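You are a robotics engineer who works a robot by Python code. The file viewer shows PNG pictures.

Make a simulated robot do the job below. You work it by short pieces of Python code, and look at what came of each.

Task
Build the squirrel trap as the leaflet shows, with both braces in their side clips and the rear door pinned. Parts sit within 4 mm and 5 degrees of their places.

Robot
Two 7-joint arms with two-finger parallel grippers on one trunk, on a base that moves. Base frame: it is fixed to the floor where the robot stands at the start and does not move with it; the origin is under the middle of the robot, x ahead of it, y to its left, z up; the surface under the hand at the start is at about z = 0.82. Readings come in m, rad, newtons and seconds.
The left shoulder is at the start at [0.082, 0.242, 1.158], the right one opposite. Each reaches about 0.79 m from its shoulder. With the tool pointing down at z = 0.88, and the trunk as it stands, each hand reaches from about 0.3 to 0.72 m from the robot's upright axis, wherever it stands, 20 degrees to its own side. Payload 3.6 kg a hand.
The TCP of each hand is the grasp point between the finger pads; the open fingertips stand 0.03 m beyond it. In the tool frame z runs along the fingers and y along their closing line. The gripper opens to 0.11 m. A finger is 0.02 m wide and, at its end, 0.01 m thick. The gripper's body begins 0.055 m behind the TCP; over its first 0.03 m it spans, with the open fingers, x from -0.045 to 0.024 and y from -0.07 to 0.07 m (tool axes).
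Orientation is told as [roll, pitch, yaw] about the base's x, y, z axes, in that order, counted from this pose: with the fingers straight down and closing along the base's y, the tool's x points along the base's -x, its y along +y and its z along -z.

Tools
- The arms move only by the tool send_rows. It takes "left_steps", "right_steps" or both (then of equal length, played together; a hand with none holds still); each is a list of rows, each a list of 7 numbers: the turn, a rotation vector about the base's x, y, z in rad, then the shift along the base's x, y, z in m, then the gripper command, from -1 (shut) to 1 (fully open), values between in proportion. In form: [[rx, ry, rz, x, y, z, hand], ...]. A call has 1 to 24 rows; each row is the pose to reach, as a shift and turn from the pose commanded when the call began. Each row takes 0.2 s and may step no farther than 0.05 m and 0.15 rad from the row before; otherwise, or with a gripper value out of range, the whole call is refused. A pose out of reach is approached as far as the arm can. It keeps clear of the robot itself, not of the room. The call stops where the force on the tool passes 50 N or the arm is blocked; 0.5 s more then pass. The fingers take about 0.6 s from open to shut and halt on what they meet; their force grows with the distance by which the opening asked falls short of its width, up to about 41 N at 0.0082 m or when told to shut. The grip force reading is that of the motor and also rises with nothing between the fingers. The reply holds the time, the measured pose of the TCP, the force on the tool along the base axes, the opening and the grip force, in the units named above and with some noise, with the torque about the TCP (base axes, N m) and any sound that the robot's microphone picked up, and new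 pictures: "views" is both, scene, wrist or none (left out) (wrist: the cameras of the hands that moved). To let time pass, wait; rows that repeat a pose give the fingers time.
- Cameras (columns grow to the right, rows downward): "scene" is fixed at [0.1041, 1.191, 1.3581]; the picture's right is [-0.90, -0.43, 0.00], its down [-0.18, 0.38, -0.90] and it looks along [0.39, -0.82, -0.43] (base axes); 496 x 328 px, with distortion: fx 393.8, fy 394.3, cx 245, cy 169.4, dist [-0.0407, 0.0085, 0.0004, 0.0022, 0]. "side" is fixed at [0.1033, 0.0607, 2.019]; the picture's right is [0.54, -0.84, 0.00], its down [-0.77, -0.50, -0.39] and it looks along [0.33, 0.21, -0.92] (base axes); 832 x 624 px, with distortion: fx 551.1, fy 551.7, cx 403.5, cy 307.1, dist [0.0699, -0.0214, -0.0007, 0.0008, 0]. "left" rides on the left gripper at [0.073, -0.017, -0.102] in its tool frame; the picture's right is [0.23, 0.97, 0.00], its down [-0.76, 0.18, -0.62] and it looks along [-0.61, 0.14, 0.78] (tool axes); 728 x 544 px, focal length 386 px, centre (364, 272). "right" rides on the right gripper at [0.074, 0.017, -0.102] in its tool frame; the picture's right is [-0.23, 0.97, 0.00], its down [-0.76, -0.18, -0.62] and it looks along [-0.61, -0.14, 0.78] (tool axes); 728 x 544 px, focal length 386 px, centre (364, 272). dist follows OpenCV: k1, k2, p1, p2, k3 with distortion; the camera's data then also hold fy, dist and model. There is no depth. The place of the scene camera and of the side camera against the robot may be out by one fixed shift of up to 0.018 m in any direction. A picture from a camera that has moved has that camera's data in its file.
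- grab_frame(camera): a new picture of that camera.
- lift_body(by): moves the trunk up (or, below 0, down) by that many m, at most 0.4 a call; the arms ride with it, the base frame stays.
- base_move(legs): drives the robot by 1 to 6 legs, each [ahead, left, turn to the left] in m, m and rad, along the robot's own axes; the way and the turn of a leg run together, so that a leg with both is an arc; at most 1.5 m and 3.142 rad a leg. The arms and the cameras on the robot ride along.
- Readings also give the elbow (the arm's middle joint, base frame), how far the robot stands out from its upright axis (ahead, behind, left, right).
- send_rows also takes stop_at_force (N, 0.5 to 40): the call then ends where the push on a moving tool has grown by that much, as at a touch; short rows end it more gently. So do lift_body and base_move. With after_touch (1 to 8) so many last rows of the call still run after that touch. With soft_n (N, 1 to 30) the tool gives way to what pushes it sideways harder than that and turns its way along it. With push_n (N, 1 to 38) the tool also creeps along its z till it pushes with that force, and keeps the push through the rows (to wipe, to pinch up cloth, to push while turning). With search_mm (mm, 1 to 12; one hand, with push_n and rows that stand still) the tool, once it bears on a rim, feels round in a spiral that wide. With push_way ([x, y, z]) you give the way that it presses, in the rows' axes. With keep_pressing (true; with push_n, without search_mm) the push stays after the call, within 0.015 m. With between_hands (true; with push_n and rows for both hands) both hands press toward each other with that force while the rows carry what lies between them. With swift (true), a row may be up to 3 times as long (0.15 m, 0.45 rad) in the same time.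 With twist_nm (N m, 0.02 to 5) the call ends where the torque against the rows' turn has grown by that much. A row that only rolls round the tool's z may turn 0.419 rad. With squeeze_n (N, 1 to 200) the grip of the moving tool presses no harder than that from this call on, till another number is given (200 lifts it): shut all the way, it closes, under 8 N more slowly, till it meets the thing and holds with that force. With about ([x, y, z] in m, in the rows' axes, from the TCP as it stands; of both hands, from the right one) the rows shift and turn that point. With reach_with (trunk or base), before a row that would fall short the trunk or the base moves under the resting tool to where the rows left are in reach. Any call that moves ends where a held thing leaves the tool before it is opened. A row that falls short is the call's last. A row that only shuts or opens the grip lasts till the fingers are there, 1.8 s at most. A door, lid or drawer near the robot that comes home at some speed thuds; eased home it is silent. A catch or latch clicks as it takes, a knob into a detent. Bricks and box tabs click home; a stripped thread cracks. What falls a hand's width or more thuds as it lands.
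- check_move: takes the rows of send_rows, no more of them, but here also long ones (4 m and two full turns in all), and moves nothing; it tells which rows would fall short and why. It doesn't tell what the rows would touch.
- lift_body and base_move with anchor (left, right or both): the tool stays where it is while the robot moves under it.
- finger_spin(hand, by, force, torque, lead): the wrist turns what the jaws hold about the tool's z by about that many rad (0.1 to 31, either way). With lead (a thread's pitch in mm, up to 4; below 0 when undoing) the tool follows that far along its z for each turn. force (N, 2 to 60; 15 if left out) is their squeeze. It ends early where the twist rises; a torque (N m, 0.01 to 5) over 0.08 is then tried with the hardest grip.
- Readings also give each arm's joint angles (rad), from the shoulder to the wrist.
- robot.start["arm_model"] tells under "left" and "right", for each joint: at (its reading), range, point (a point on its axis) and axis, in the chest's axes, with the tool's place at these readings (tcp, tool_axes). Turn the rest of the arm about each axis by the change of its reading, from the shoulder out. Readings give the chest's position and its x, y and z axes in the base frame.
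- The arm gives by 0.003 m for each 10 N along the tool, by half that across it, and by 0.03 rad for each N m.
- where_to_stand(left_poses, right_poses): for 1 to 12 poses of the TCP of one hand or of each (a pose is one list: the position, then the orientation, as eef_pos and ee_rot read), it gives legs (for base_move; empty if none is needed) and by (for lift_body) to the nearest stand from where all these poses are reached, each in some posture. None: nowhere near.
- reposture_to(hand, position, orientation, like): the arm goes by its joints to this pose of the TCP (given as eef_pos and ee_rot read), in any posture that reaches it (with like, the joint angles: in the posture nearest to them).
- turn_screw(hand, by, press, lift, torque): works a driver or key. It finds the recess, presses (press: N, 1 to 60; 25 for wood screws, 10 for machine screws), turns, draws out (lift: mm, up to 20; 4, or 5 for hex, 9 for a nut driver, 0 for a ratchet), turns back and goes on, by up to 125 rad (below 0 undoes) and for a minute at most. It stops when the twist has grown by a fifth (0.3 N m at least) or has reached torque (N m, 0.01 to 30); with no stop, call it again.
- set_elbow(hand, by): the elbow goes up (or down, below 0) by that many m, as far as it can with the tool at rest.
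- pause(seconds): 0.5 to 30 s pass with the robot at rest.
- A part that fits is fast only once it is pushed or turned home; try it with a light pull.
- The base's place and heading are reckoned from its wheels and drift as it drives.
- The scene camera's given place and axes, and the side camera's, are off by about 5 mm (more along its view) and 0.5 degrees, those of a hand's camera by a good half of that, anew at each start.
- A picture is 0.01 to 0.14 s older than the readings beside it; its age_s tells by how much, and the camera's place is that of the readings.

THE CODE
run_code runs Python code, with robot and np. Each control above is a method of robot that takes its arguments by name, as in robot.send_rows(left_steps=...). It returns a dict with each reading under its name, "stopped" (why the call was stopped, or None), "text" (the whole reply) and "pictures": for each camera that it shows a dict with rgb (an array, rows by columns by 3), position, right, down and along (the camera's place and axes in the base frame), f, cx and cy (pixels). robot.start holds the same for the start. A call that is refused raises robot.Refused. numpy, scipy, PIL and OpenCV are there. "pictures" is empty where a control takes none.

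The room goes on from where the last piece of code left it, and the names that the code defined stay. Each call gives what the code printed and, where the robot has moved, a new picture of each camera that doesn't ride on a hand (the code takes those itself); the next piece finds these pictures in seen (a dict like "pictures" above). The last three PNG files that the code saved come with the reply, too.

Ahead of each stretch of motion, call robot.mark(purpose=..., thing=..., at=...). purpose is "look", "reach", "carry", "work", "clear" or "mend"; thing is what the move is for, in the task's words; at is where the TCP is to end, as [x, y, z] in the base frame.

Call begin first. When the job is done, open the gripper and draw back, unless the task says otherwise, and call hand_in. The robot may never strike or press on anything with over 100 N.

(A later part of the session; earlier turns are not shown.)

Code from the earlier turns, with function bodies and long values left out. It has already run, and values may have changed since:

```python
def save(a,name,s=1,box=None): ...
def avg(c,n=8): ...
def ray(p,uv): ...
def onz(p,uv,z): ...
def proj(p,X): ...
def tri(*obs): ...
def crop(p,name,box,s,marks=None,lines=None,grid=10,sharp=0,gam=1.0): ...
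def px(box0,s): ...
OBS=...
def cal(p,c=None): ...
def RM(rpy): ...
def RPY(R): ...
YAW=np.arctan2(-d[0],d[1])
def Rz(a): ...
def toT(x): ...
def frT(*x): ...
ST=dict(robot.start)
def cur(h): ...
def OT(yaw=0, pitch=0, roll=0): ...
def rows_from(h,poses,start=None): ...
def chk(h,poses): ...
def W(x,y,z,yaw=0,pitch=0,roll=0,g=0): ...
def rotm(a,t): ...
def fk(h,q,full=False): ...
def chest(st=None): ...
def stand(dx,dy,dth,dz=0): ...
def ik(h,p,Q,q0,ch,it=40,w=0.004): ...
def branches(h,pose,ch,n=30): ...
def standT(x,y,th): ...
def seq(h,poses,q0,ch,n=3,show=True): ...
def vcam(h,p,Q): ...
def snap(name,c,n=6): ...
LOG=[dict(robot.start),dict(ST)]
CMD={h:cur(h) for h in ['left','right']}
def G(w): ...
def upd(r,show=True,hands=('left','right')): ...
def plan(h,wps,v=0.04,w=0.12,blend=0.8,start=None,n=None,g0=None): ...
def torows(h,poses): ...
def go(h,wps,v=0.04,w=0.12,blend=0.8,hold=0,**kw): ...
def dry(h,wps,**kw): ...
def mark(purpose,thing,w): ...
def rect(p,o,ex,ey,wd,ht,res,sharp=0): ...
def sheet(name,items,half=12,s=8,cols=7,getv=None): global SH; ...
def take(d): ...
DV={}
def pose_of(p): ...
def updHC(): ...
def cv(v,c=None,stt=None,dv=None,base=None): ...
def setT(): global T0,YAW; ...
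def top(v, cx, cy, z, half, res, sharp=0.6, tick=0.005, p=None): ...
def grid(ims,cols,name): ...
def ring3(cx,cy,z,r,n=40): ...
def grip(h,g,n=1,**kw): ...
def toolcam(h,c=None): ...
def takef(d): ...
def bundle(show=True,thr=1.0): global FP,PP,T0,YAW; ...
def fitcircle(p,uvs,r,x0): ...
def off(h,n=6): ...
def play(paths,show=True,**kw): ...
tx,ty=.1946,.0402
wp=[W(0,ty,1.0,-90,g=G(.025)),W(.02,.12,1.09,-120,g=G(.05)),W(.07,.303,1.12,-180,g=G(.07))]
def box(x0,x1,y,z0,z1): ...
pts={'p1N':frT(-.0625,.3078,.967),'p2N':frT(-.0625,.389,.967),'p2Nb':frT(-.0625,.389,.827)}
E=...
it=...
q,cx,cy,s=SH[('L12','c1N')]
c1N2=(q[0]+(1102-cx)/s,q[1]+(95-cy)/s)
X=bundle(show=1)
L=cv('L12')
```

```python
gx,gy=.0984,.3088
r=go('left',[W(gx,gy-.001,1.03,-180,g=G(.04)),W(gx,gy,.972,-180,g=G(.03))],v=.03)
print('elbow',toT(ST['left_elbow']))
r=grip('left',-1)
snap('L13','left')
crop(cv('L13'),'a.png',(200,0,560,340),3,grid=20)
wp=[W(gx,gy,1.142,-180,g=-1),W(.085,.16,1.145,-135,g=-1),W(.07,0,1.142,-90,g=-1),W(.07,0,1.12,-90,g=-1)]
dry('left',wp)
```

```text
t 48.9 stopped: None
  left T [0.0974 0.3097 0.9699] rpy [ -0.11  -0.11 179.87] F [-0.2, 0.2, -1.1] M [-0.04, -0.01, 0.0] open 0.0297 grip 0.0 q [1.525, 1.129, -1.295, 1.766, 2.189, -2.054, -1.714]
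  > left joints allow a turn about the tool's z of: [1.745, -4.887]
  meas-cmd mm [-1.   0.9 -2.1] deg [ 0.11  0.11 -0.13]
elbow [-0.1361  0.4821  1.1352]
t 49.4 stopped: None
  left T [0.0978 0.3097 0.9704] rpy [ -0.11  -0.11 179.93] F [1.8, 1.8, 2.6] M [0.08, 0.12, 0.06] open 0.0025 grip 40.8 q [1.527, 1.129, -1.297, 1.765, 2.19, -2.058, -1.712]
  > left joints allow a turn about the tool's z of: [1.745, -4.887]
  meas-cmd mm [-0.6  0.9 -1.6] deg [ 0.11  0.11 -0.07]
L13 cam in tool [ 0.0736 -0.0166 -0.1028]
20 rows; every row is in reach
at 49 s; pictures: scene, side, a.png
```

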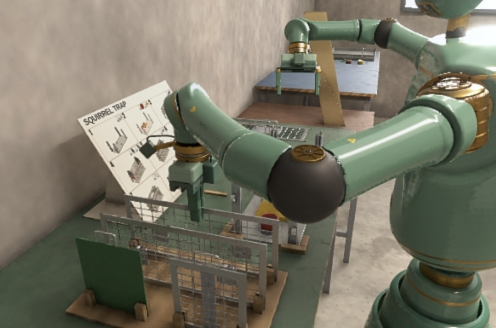

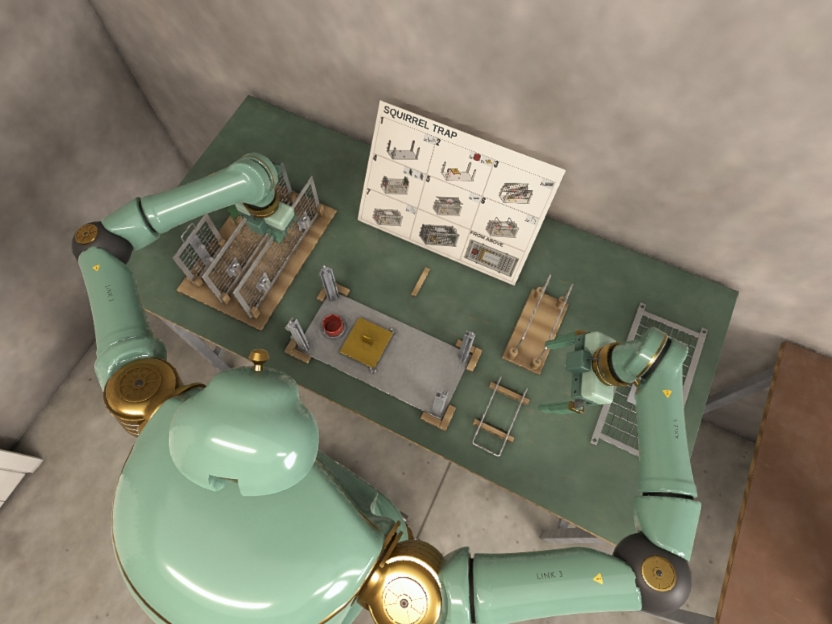

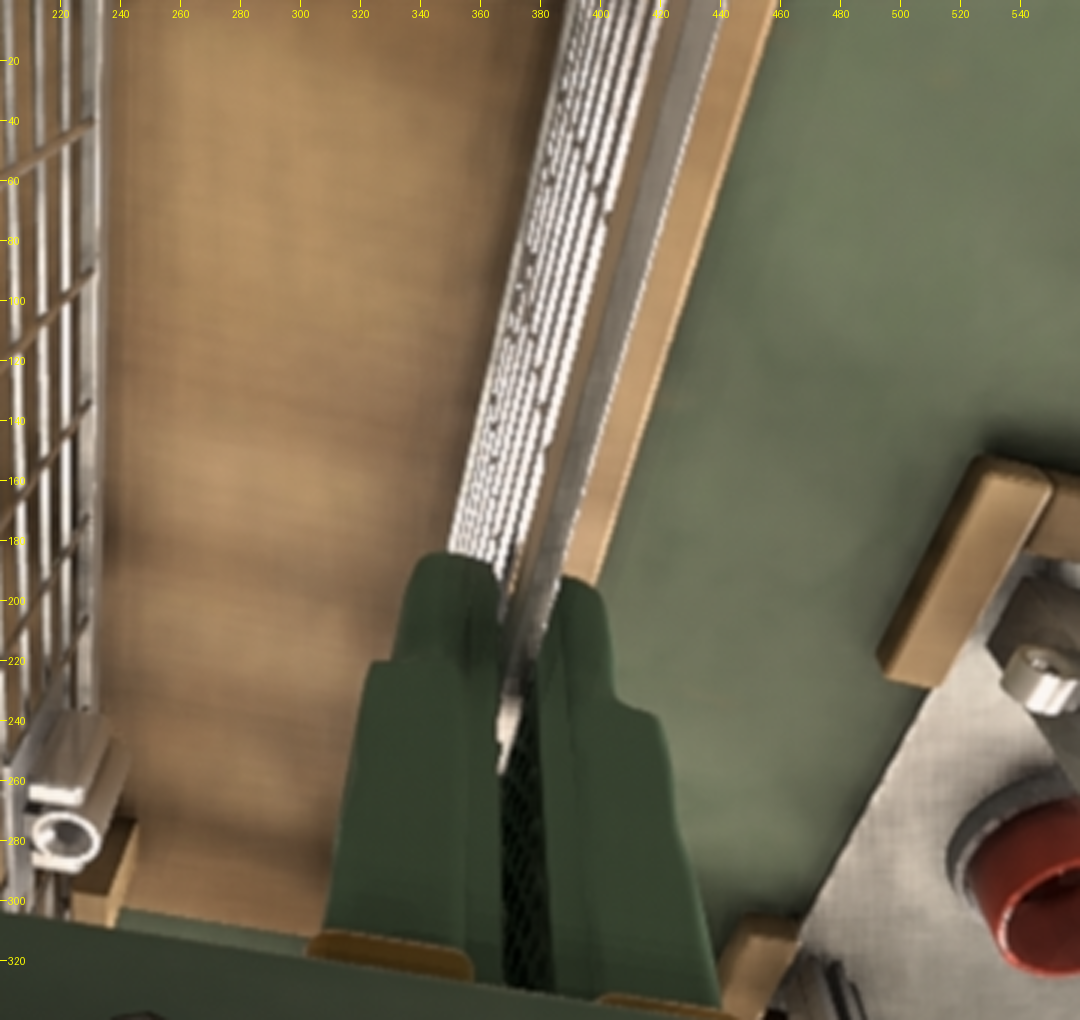

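```python
def recal(h,n=3):
    d=off(h,n); CMD[h]=(CMD[h][0]+Rz(YAW)@d,CMD[h][1]); print('cmd offset',d*1000)
    for l in LOG:
        if h+'_cmd' in l: l[h+'_cmd']=(l[h+'_cmd'][0]+Rz(YAW)@d,l[h+'_cmd'][1])
recal('left',3)
gx,gy,gz=toT(CMD['left'][0])
mark('carry','first side panel',W(.07,0,.966))
r=go('left',[W(gx,gy,1.02,-180,g=-1)],v=.02,show=False); print(r['stopped'],r['left_force'])
if not r['stopped']:
    wp=[W(gx,gy,1.14,-180,g=-1),W(.085,.16,1.145,-135,g=-1),W(.07,-.0005,1.142,-90,g=-1),W(.07,-.0005,1.118,-90,g=-1)]
    r=go('left',wp,v=.035,w=.11,blend=.6);print('elbow',toT(ST['left_elbow']))
    snap('L14','left');snap('R14','right');snap('S14','side');snap('C14','scene')
    def pan(x,y,zb,L=.1627,H=.14): return frT([[x,y-L,zb],[x,y+L,zb],[x,y+L,zb+H],[x,y-L,zb+H],[x,y-L,zb]])
    crop(cv('R14'),'a.png',(250,190,370,340),8,grid=10,lines=[pan(.07,0,.9755)],marks=[X['FFo'],X['FFd'],X['pegFF']])
    crop(cv('C14'),'b.png',(200,90,330,220),8,grid=10,lines=[pan(.07,0,.9755)],marks=[X['pegRF'],X['pegFF']])
    crop(cv('S14'),'c.png',(295,210,495,380),6,grid=10,lines=[pan(.07,0,.9755)],marks=[X['pegRF'],X['pegFF']])
```

```text
cmd offset [-0.6536  1.047  -1.9333]
None [0.1, -0.7, -4.4]
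t 55.0 stopped: None
  left T [ 0.0706 -0.0005  1.1201] rpy [ -0.06  -0.06 -90.12] F [0.3, -0.4, -4.2] M [-0.01, 0.02, -0.05] open 0.0026 grip 41.1 q [2.318, 0.288, -1.894, 1.506, 2.688, -1.789, 0.202]
  > left joints allow a turn about the tool's z of: [4.014, -2.967]
  meas-cmd mm [ 0.6 -0.   2.1] deg [-0.06  0.06 -0.12]
elbow [-0.0529  0.2655  1.3186]
L14 cam in tool [ 0.0752 -0.0168 -0.1005]
R14 cam in tool [ 0.0734  0.015  -0.1018]
at 55 s; pictures: scene, side, a.png, b.png, c.png
```

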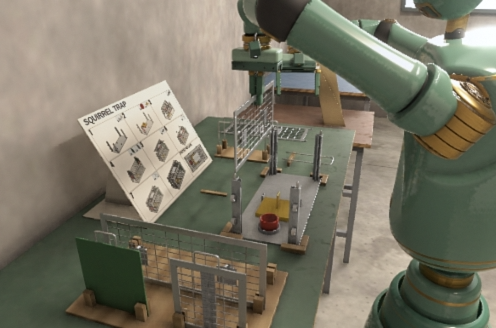

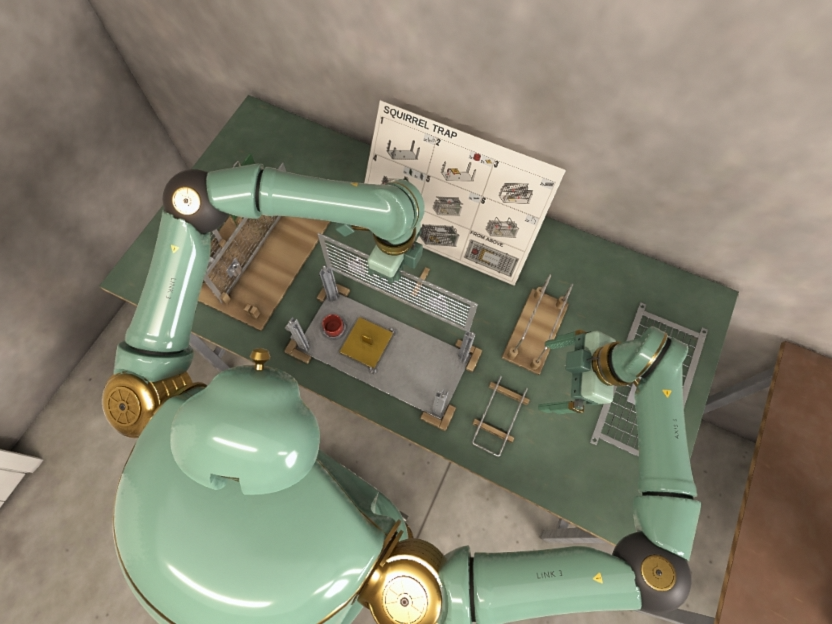

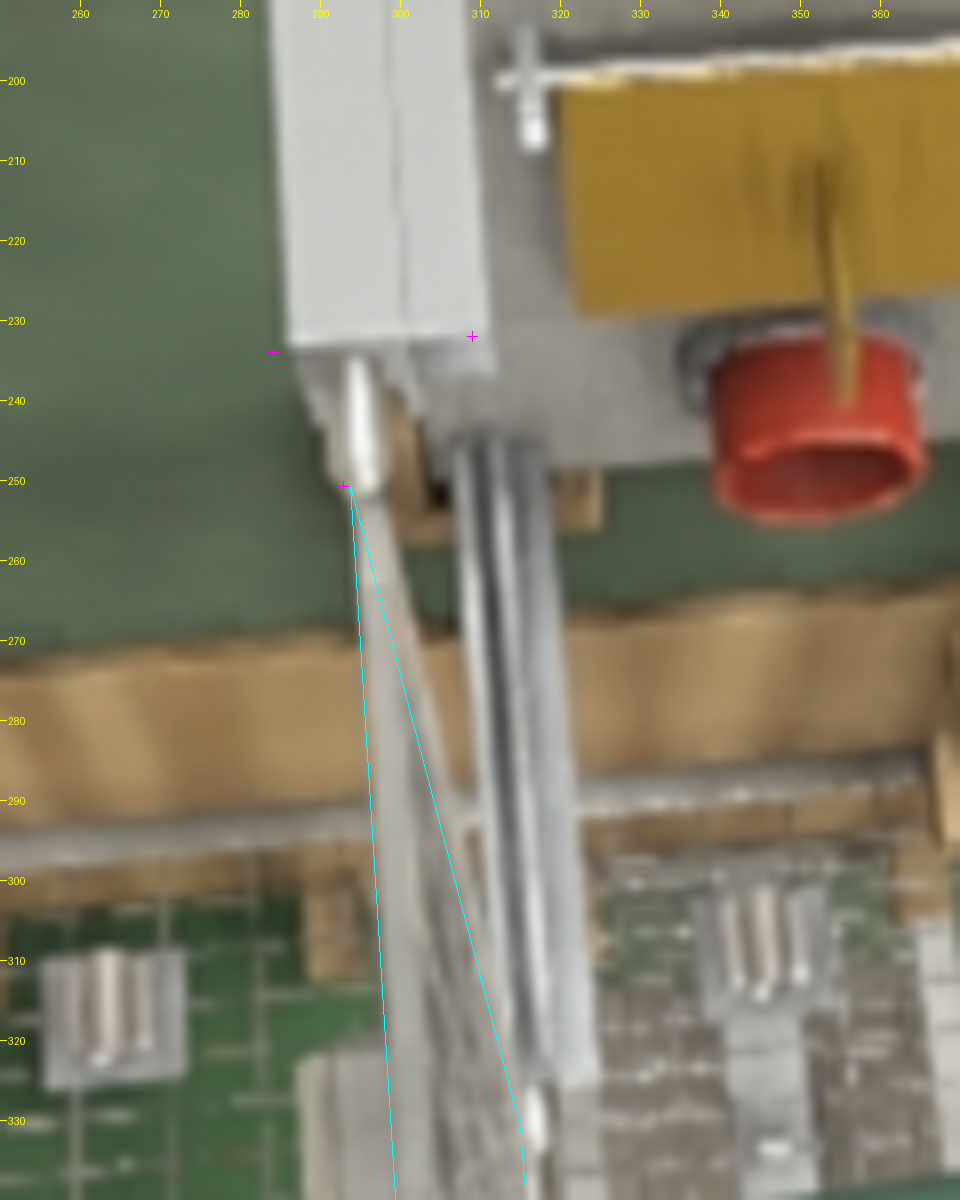

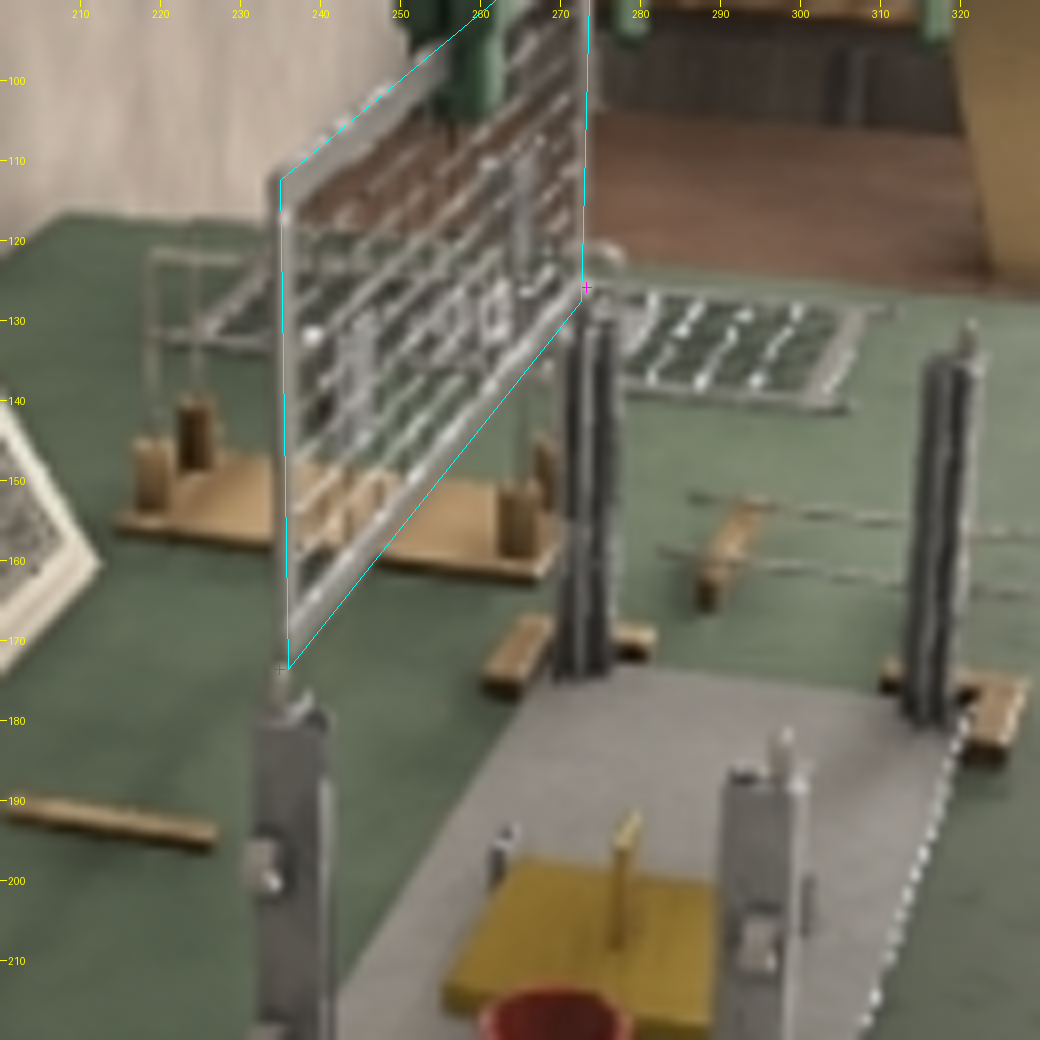

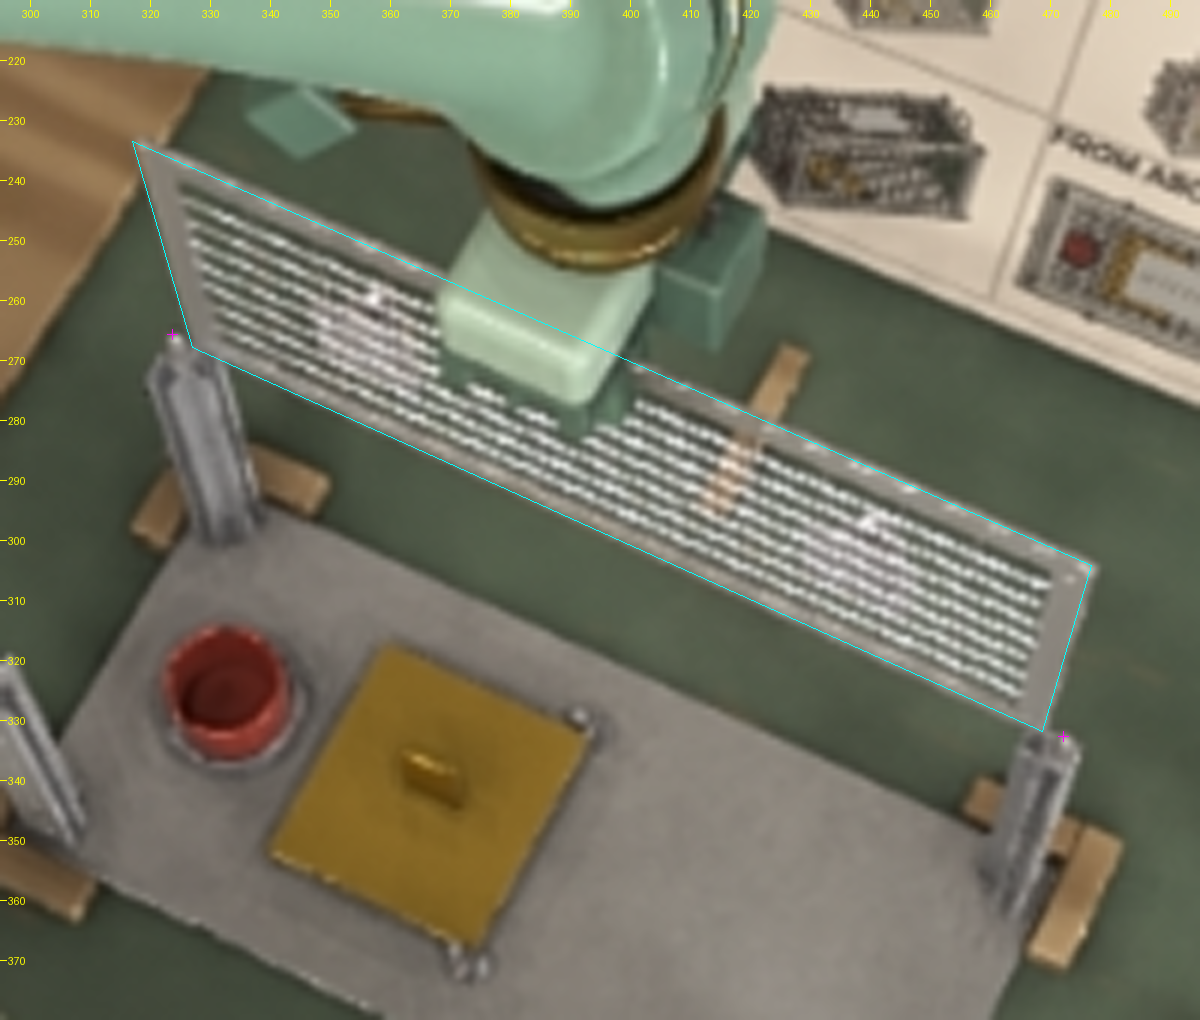

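```python
r=go('left',[W(.07,-.0003,.960,-90,g=-1)],v=.01,stop_at_force=6);print('elbow',toT(ST['left_elbow']))
snap('L15','left');snap('R15','right');snap('S15','side');snap('C15','scene')
crop(cv('R15'),'a.png',(250,80,400,340),4,grid=10)
crop(cv('S15'),'c.png',(295,230,495,400),6,grid=10,lines=[pan(.07,0,.823)],marks=[X['pegRF'],X['pegFF']])
```

```text
t 62.1 stopped: stopped in row 18 (left hand): the force on the tool changed by as much as was asked; the commanded pose now lies on the row's line, as far along as the tool got
  left T [ 0.07   -0.0007  0.9681] rpy [ -0.06  -0.06 -90.12] F [-0.4, -0.6, -3.1] M [0.15, 0.07, 0.06] open 0.0026 grip 41.0 q [2.063, 0.302, -1.977, 1.639, 2.297, -1.487, 0.202]
  > left joints allow a turn about the tool's z of: [4.014, -3.316]
  > stopped in row 18 (left hand): the force on the tool changed by as much as was asked; the commanded pose now lies on the row's line, as far along as the tool got
  meas-cmd mm [ 0.  -0.4 -0. ] deg [-0.06  0.06 -0.12]
elbow [-0.0213  0.2627  1.2391]
L15 cam in tool [ 0.0747 -0.0169 -0.1016]
R15 cam in tool [ 0.0734  0.015  -0.1018]
at 62 s; pictures: scene, side, a.png, c.png
```

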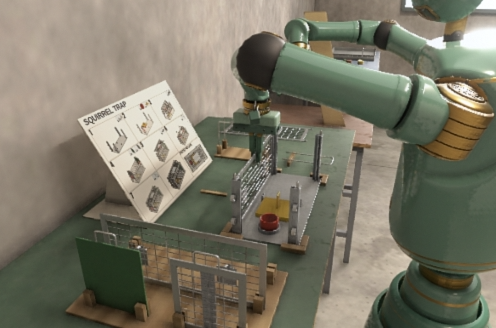

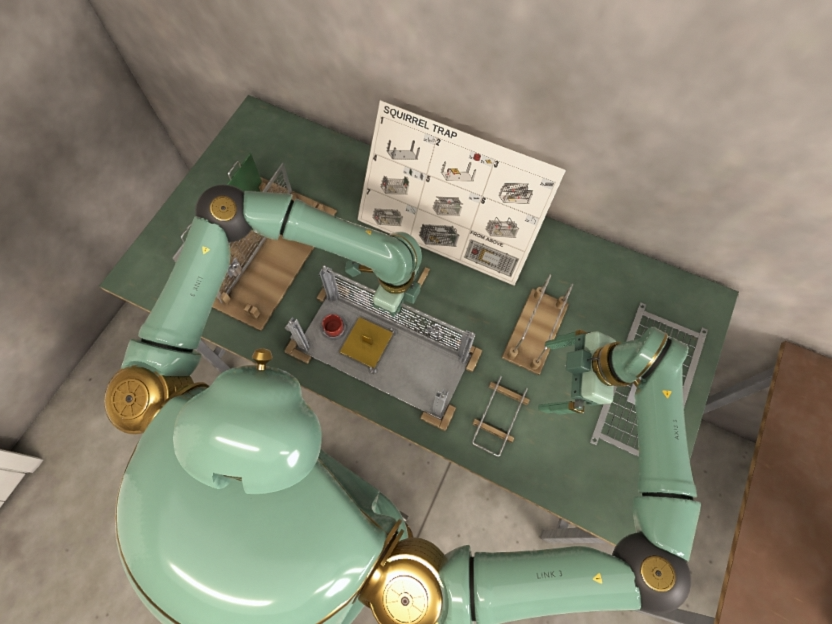

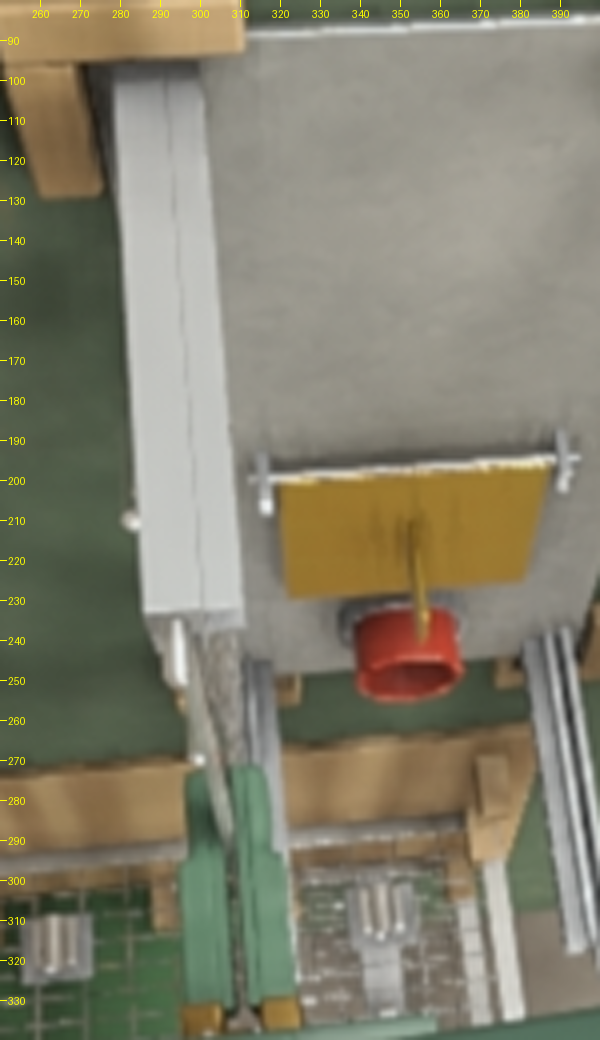

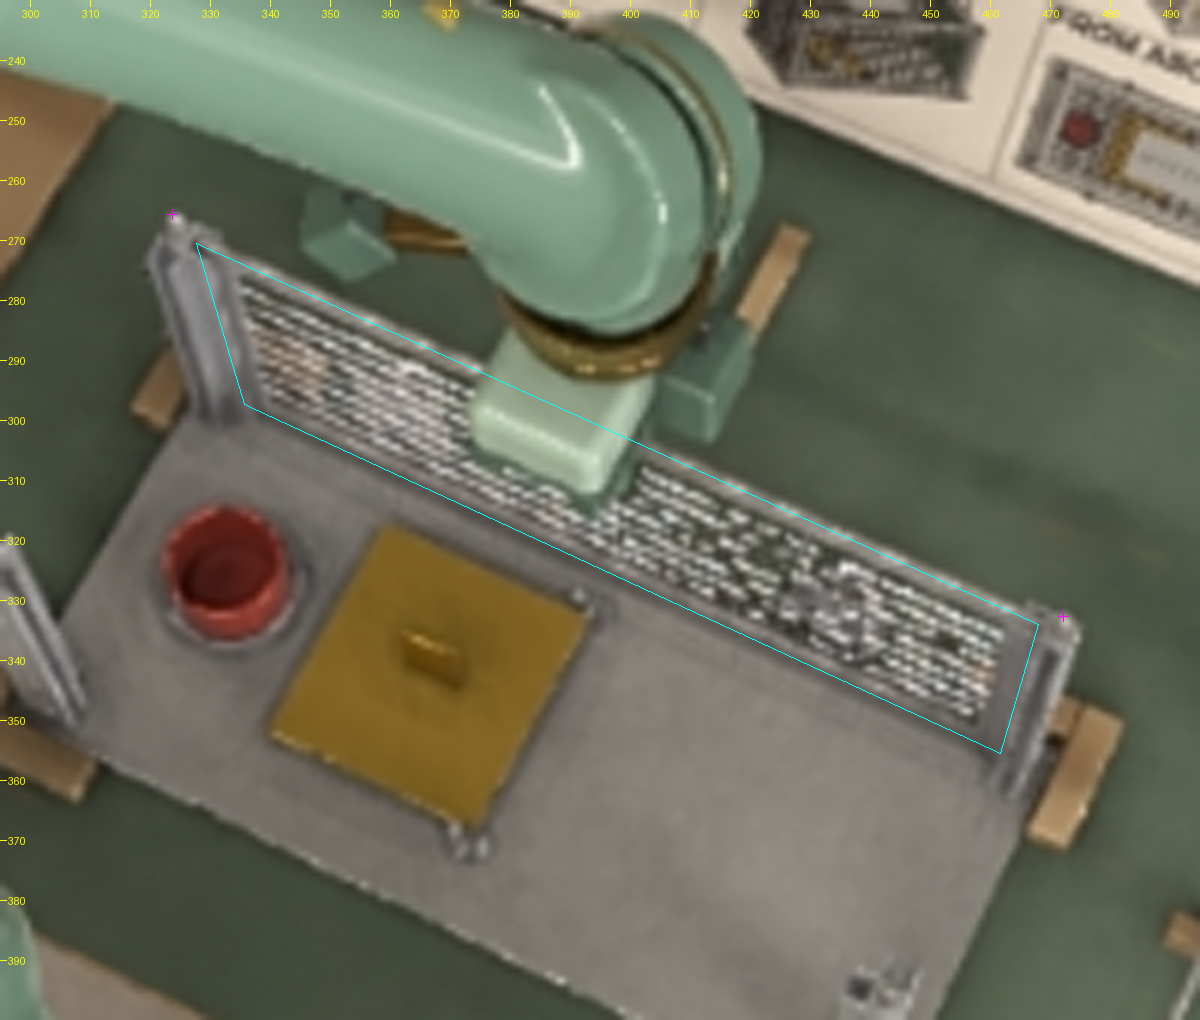

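```python
x_,y_,z_=toT(CMD['left'][0])
mark('clear','first side panel',W(x_,y_,1.04))
r=grip('left',G(.03)); 
gx,gy=.1004,.3890
wp=[W(x_,y_,1.05,-90,g=G(.03)),W(.09,.25,1.08,-35,g=G(.035)),W(gx,gy-.001,1.06,0,g=G(.035)),W(gx,gy,.971,0,g=G(.03))]
dry('left',wp)
mark('reach','second side panel',wp[-1])
r=go('left',wp,w=.13,blend=.7);print('elbow',toT(ST['left_elbow']))
snap('L16','left');snap('S16','side');snap('C16','scene')
crop(cv('L16'),'a.png',(0,0,728,400),2,grid=20,lines=[box(-.0623,.263,.388,.8275,.968)],marks=[X['gdN'],X['gdF'],X['rdF'],frT(.19,.378,.9)])
```

```text
t 62.7 stopped: None
  left T [ 0.0701 -0.0006  0.9683] rpy [ -0.06  -0.06 -90.12] F [0.9, 0.4, -0.9] M [0.01, 0.03, 0.01] open 0.0298 grip 0.1 q [2.063, 0.302, -1.977, 1.639, 2.299, -1.489, 0.201]
  > left joints allow a turn about the tool's z of: [4.014, -3.316]
  meas-cmd mm [ 0.1 -0.3  0.2] deg [-0.06  0.06 -0.12]
19 rows; every row is in reach
t 66.9 stopped: None
  left T [0.1018 0.3892 0.9711] rpy [ 0.06  0.23 -0.11] F [0.4, 0.0, -1.0] M [0.01, 0.01, 0.02] open 0.0299 grip 0.1 q [2.227, 1.22, -2.157, 1.656, 2.246, -1.717, 1.021]
  > left joints allow a turn about the tool's z of: [4.189, -2.094]
  meas-cmd mm [1.4 0.2 0.1] deg [ 0.06  0.23 -0.11]
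elbow [-0.1608  0.501   1.1973]
L16 cam in tool [ 0.0736 -0.0179 -0.1009]
at 67 s; pictures: scene, side, a.png
```

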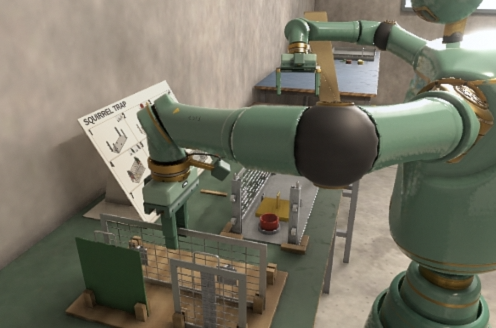

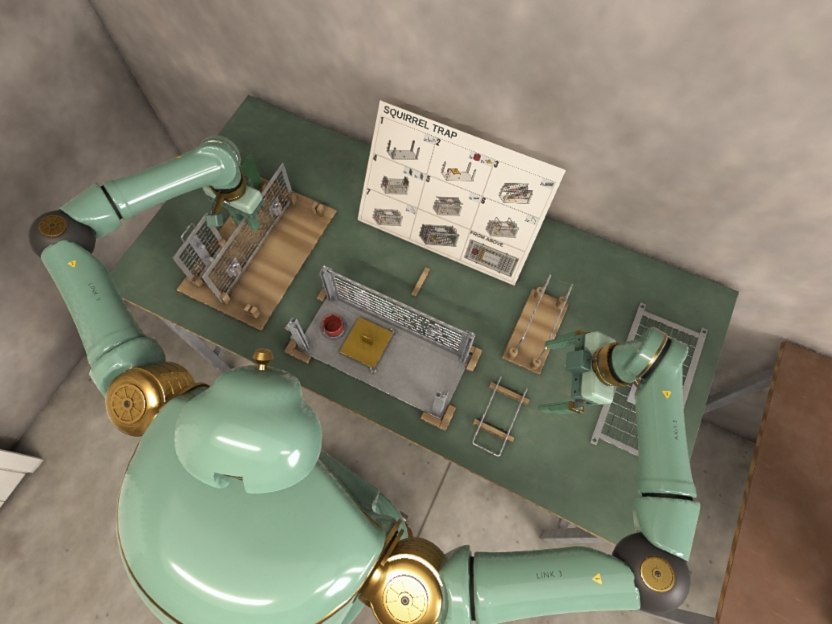

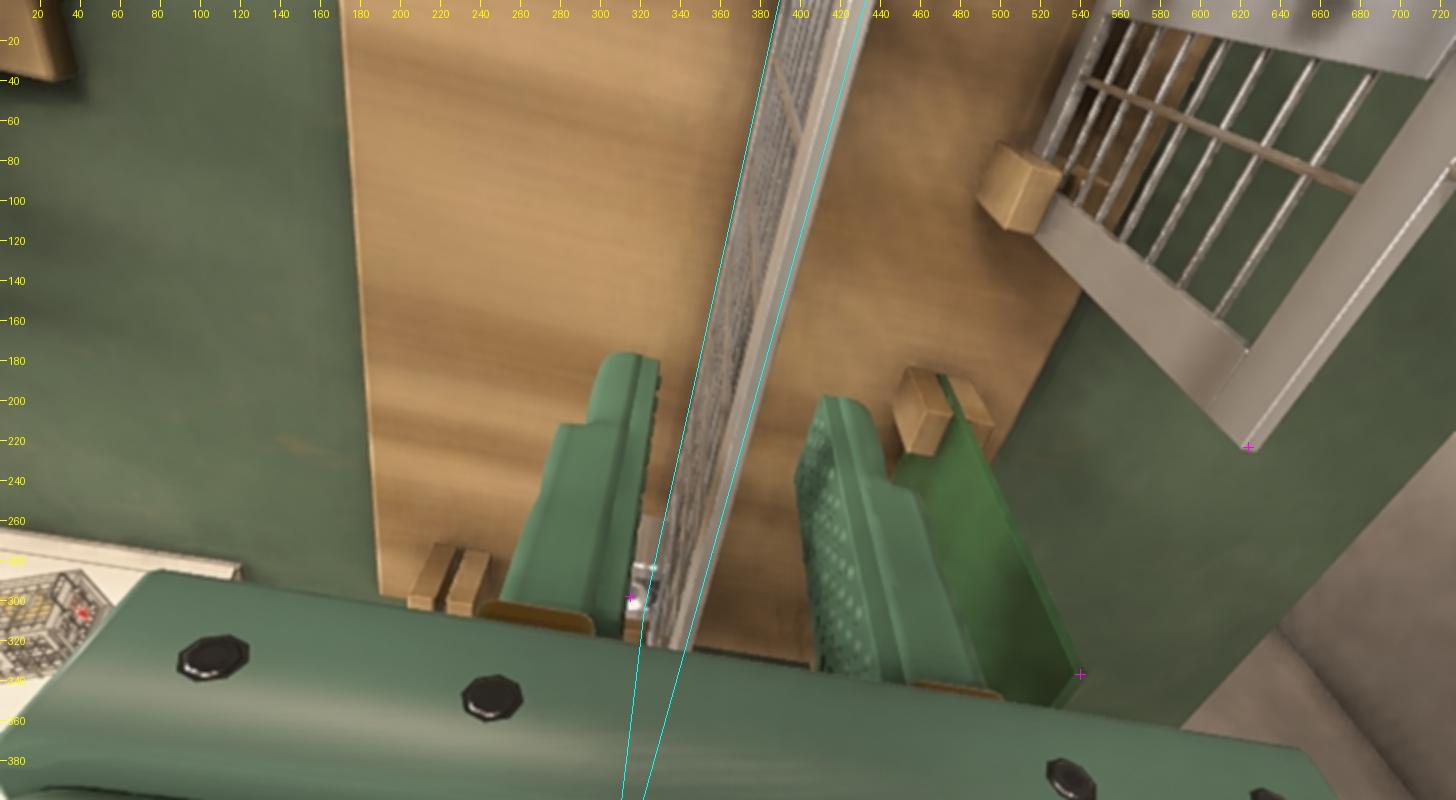

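```python
r=grip('left',-1)
print('tcp',toT(cur('left')[0]))
mark('carry','second side panel',W(-.07,0,.968))
wp=[W(gx,gy,1.06,0,g=-1),W(gx,gy,1.14,0,g=-1),W(.03,.2,1.145,-45,g=-1),W(-.07,-.0008,1.142,-90,g=-1),W(-.07,-.0008,1.119,-90,g=-1)]
dry('left',wp)
if ST['left_opening']<.005:
    r=go('left',wp,v=.035,w=.11,blend=.6);print('elbow',toT(ST['left_elbow']))
    snap('L17','left');snap('R17','right');snap('S17','side');snap('C17','scene')
    crop(cv('R17'),'a.png',(380,190,520,340),8,grid=10,lines=[pan(-.07,0,.9765)],marks=[X['FNo'],X['FNd'],X['pegFN']])
    crop(cv('C17'),'b.png',(250,90,370,220),8,grid=10,lines=[pan(-.07,0,.9765)],marks=[X['pegRN'],X['pegFN']])
    crop(cv('S17'),'c.png',(265,270,465,430),6,grid=10,lines=[pan(-.07,0,.9765)],marks=[X['pegRN'],X['pegFN']])
```

```text
t 68.1 stopped: None
  left T [0.1014 0.3889 0.9715] rpy [0.34 0.23 0.07] F [0.5, 2.1, -0.3] M [0.22, 0.08, 0.04] open 0.0029 grip 41.1 q [2.231, 1.218, -2.159, 1.662, 2.243, -1.723, 1.03]
  > left joints allow a turn about the tool's z of: [4.189, -2.094]
  meas-cmd mm [ 1.  -0.1  0.5] deg [0.34 0.23 0.06]
tcp [0.1014 0.3889 0.9715]
20 rows; every row is in reach
t 72.9 stopped: None
  left T [-0.0691 -0.0007  1.1206] rpy [ -0.06   0.   -90.35] F [-0.4, 0.1, -4.0] M [0.05, -0.02, 0.02] open 0.0029 grip 41.4 q [2.288, 0.375, -1.606, 1.997, 2.679, -1.836, 0.719]
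  > left joints allow a turn about the tool's z of: [4.189, -2.793]
  meas-cmd mm [0.9 0.1 1.6] deg [ 0.    0.06 -0.35]
elbow [-0.0536  0.2877  1.3104]
L17 cam in tool [ 0.0751 -0.0172 -0.099 ]
R17 cam in tool [ 0.0734  0.015  -0.1018]
at 73 s; pictures: scene, side, a.png, b.png, c.png
```

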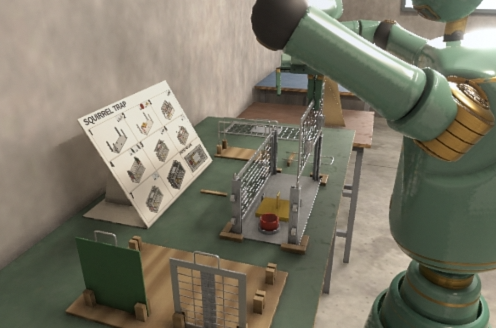

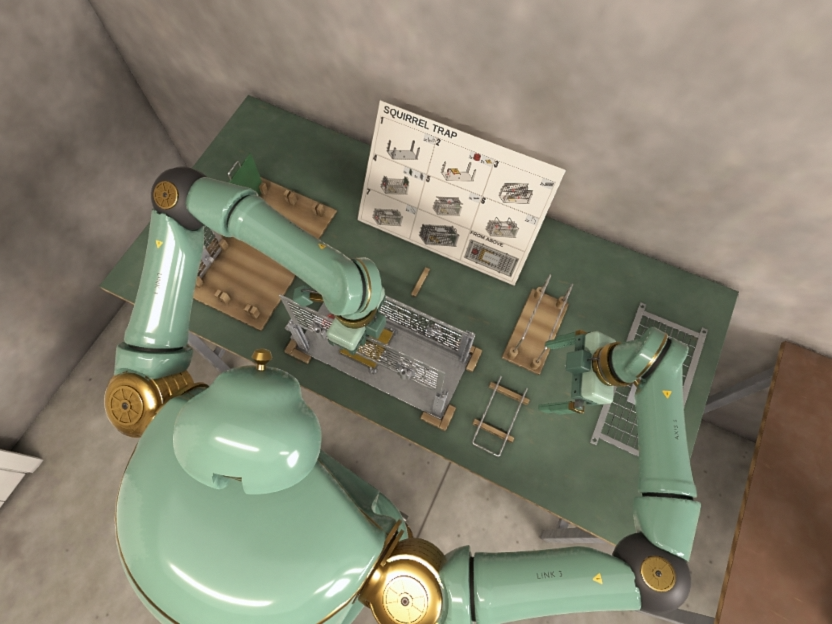

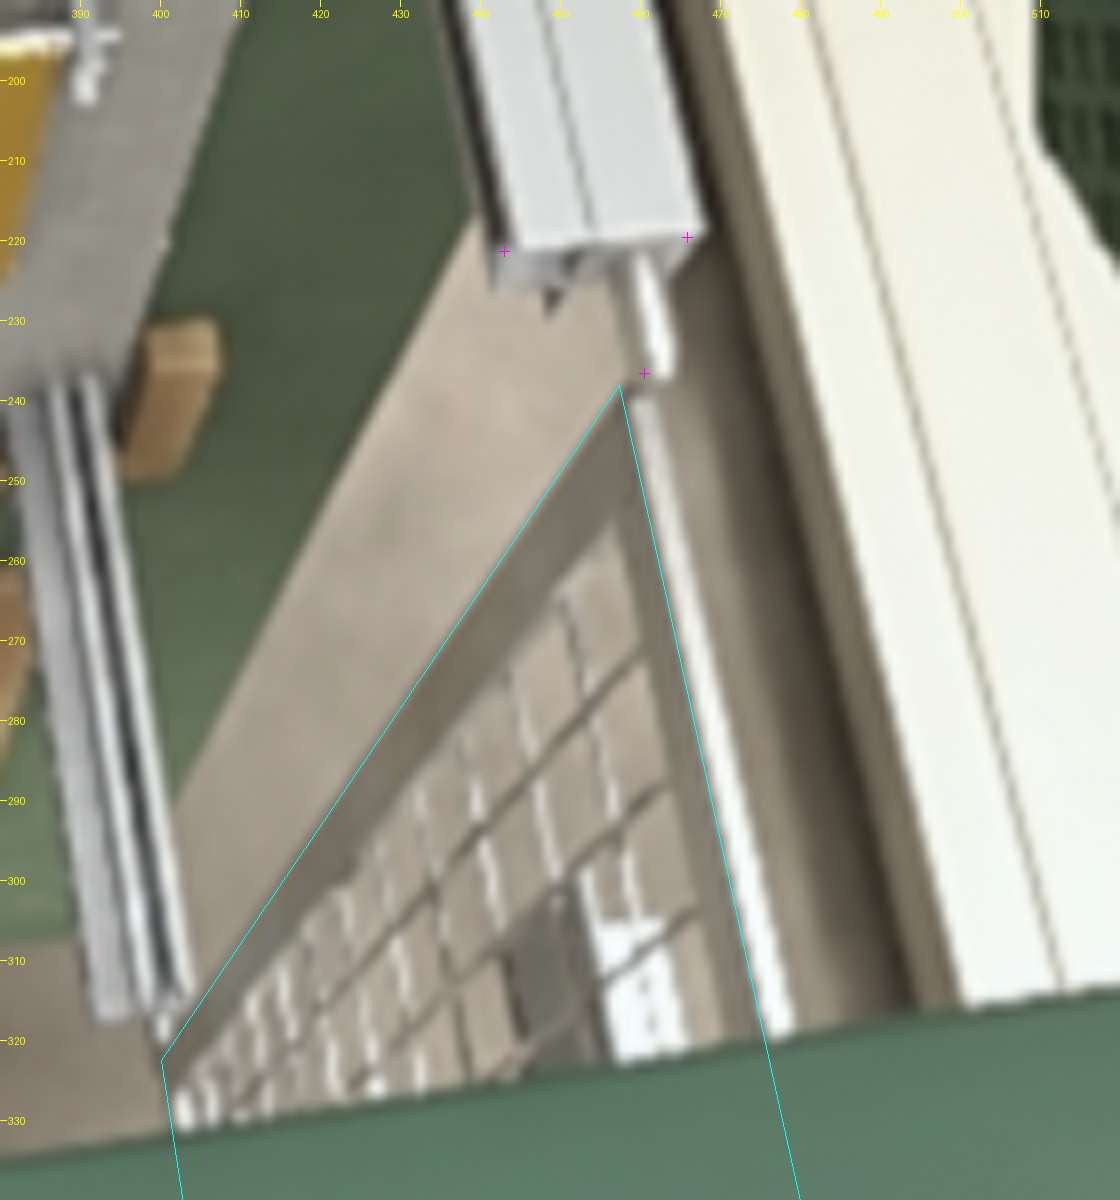

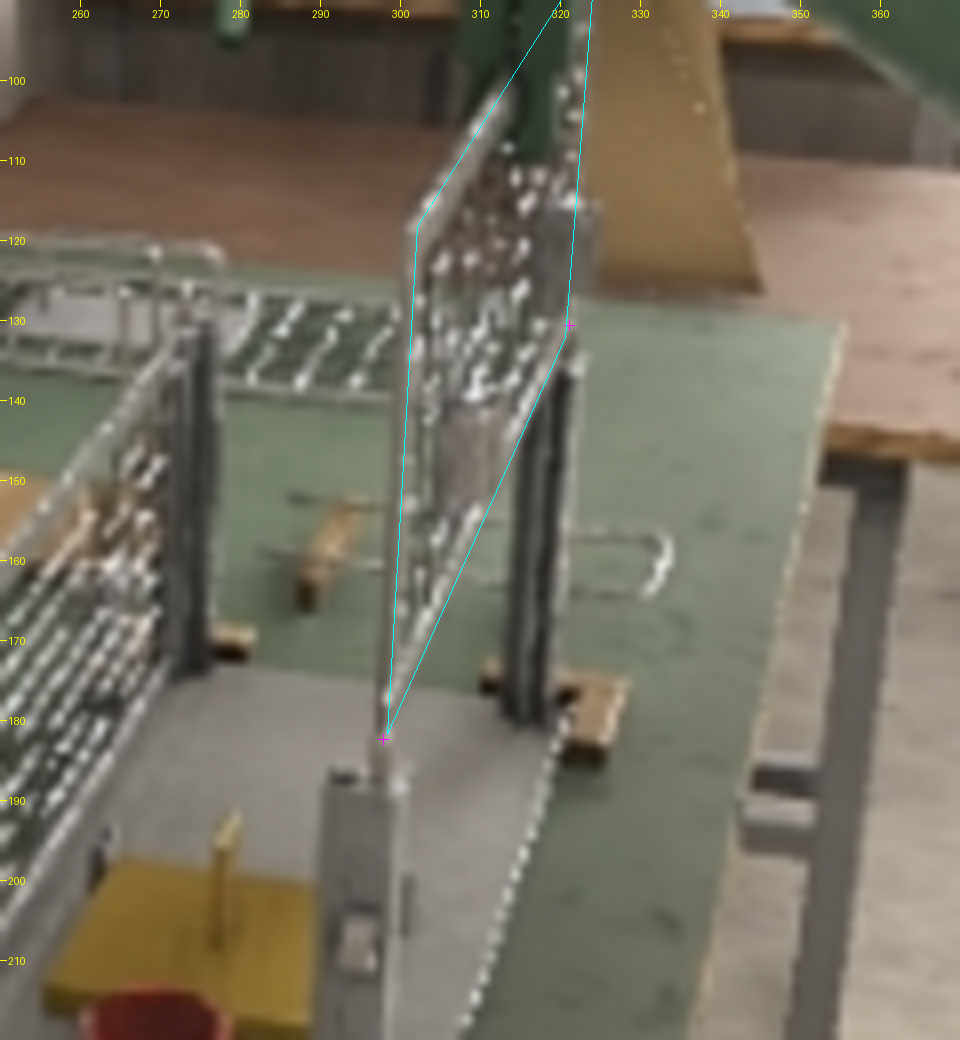

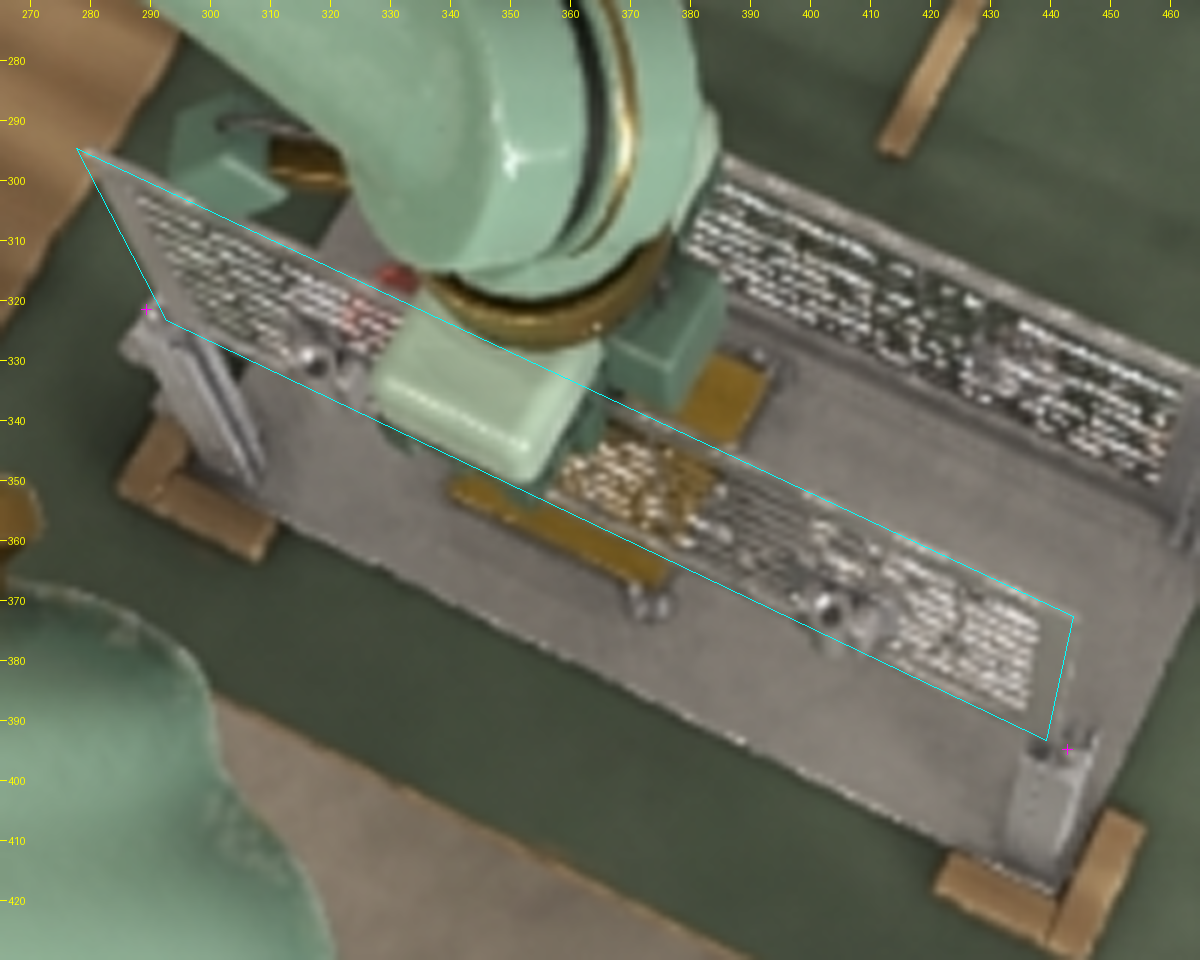

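```python
r=go('left',[W(-.0703,-.0007,.961,-89.9,g=-1)],v=.01,stop_at_force=6);print('elbow',toT(ST['left_elbow']))
snap('L18','left');snap('R18','right');snap('S18','side');snap('C18','scene')
crop(cv('R18'),'a.png',(270,80,490,340),4,grid=10)
crop(cv('C18'),'b.png',(60,170,330,328),5,grid=10,marks=[X[n] for n in ['gdN','gdF','rdN','rdF']])
crop(cv('L12'),'c.png',(70,10,210,240),5,grid=10,lines=[frT([[-.01,.4675,.968],[-.01,.4675,.99],[.03,.4675,.99],[.03,.4675,.968]])])
```

```text
t 74.4 stopped: stopped in row 3 (left hand): the force on the tool changed by as much as was asked; the commanded pose now lies on the row's line, as far along as the tool got
  left T [-0.0683 -0.0011  1.1055] rpy [  0.     0.   -90.23] F [-0.6, 0.8, -3.1] M [0.01, -0.04, 0.07] open 0.0029 grip 40.2 q [2.262, 0.374, -1.616, 2.019, 2.634, -1.81, 0.728]
  > left joints allow a turn about the tool's z of: [4.363, -2.793]
  > stopped in row 3 (left hand): the force on the tool changed by as much as was asked; the commanded pose now lies on the row's line, as far along as the tool got
  meas-cmd mm [ 1.7 -0.3 -0. ] deg [ 0.    0.   -0.24]
elbow [-0.0507  0.2862  1.3024]
L18 cam in tool [ 0.0724 -0.0181 -0.102 ]
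R18 cam in tool [ 0.0733  0.015  -0.1019]
at 74 s; pictures: scene, side, a.png, b.png, c.png
```

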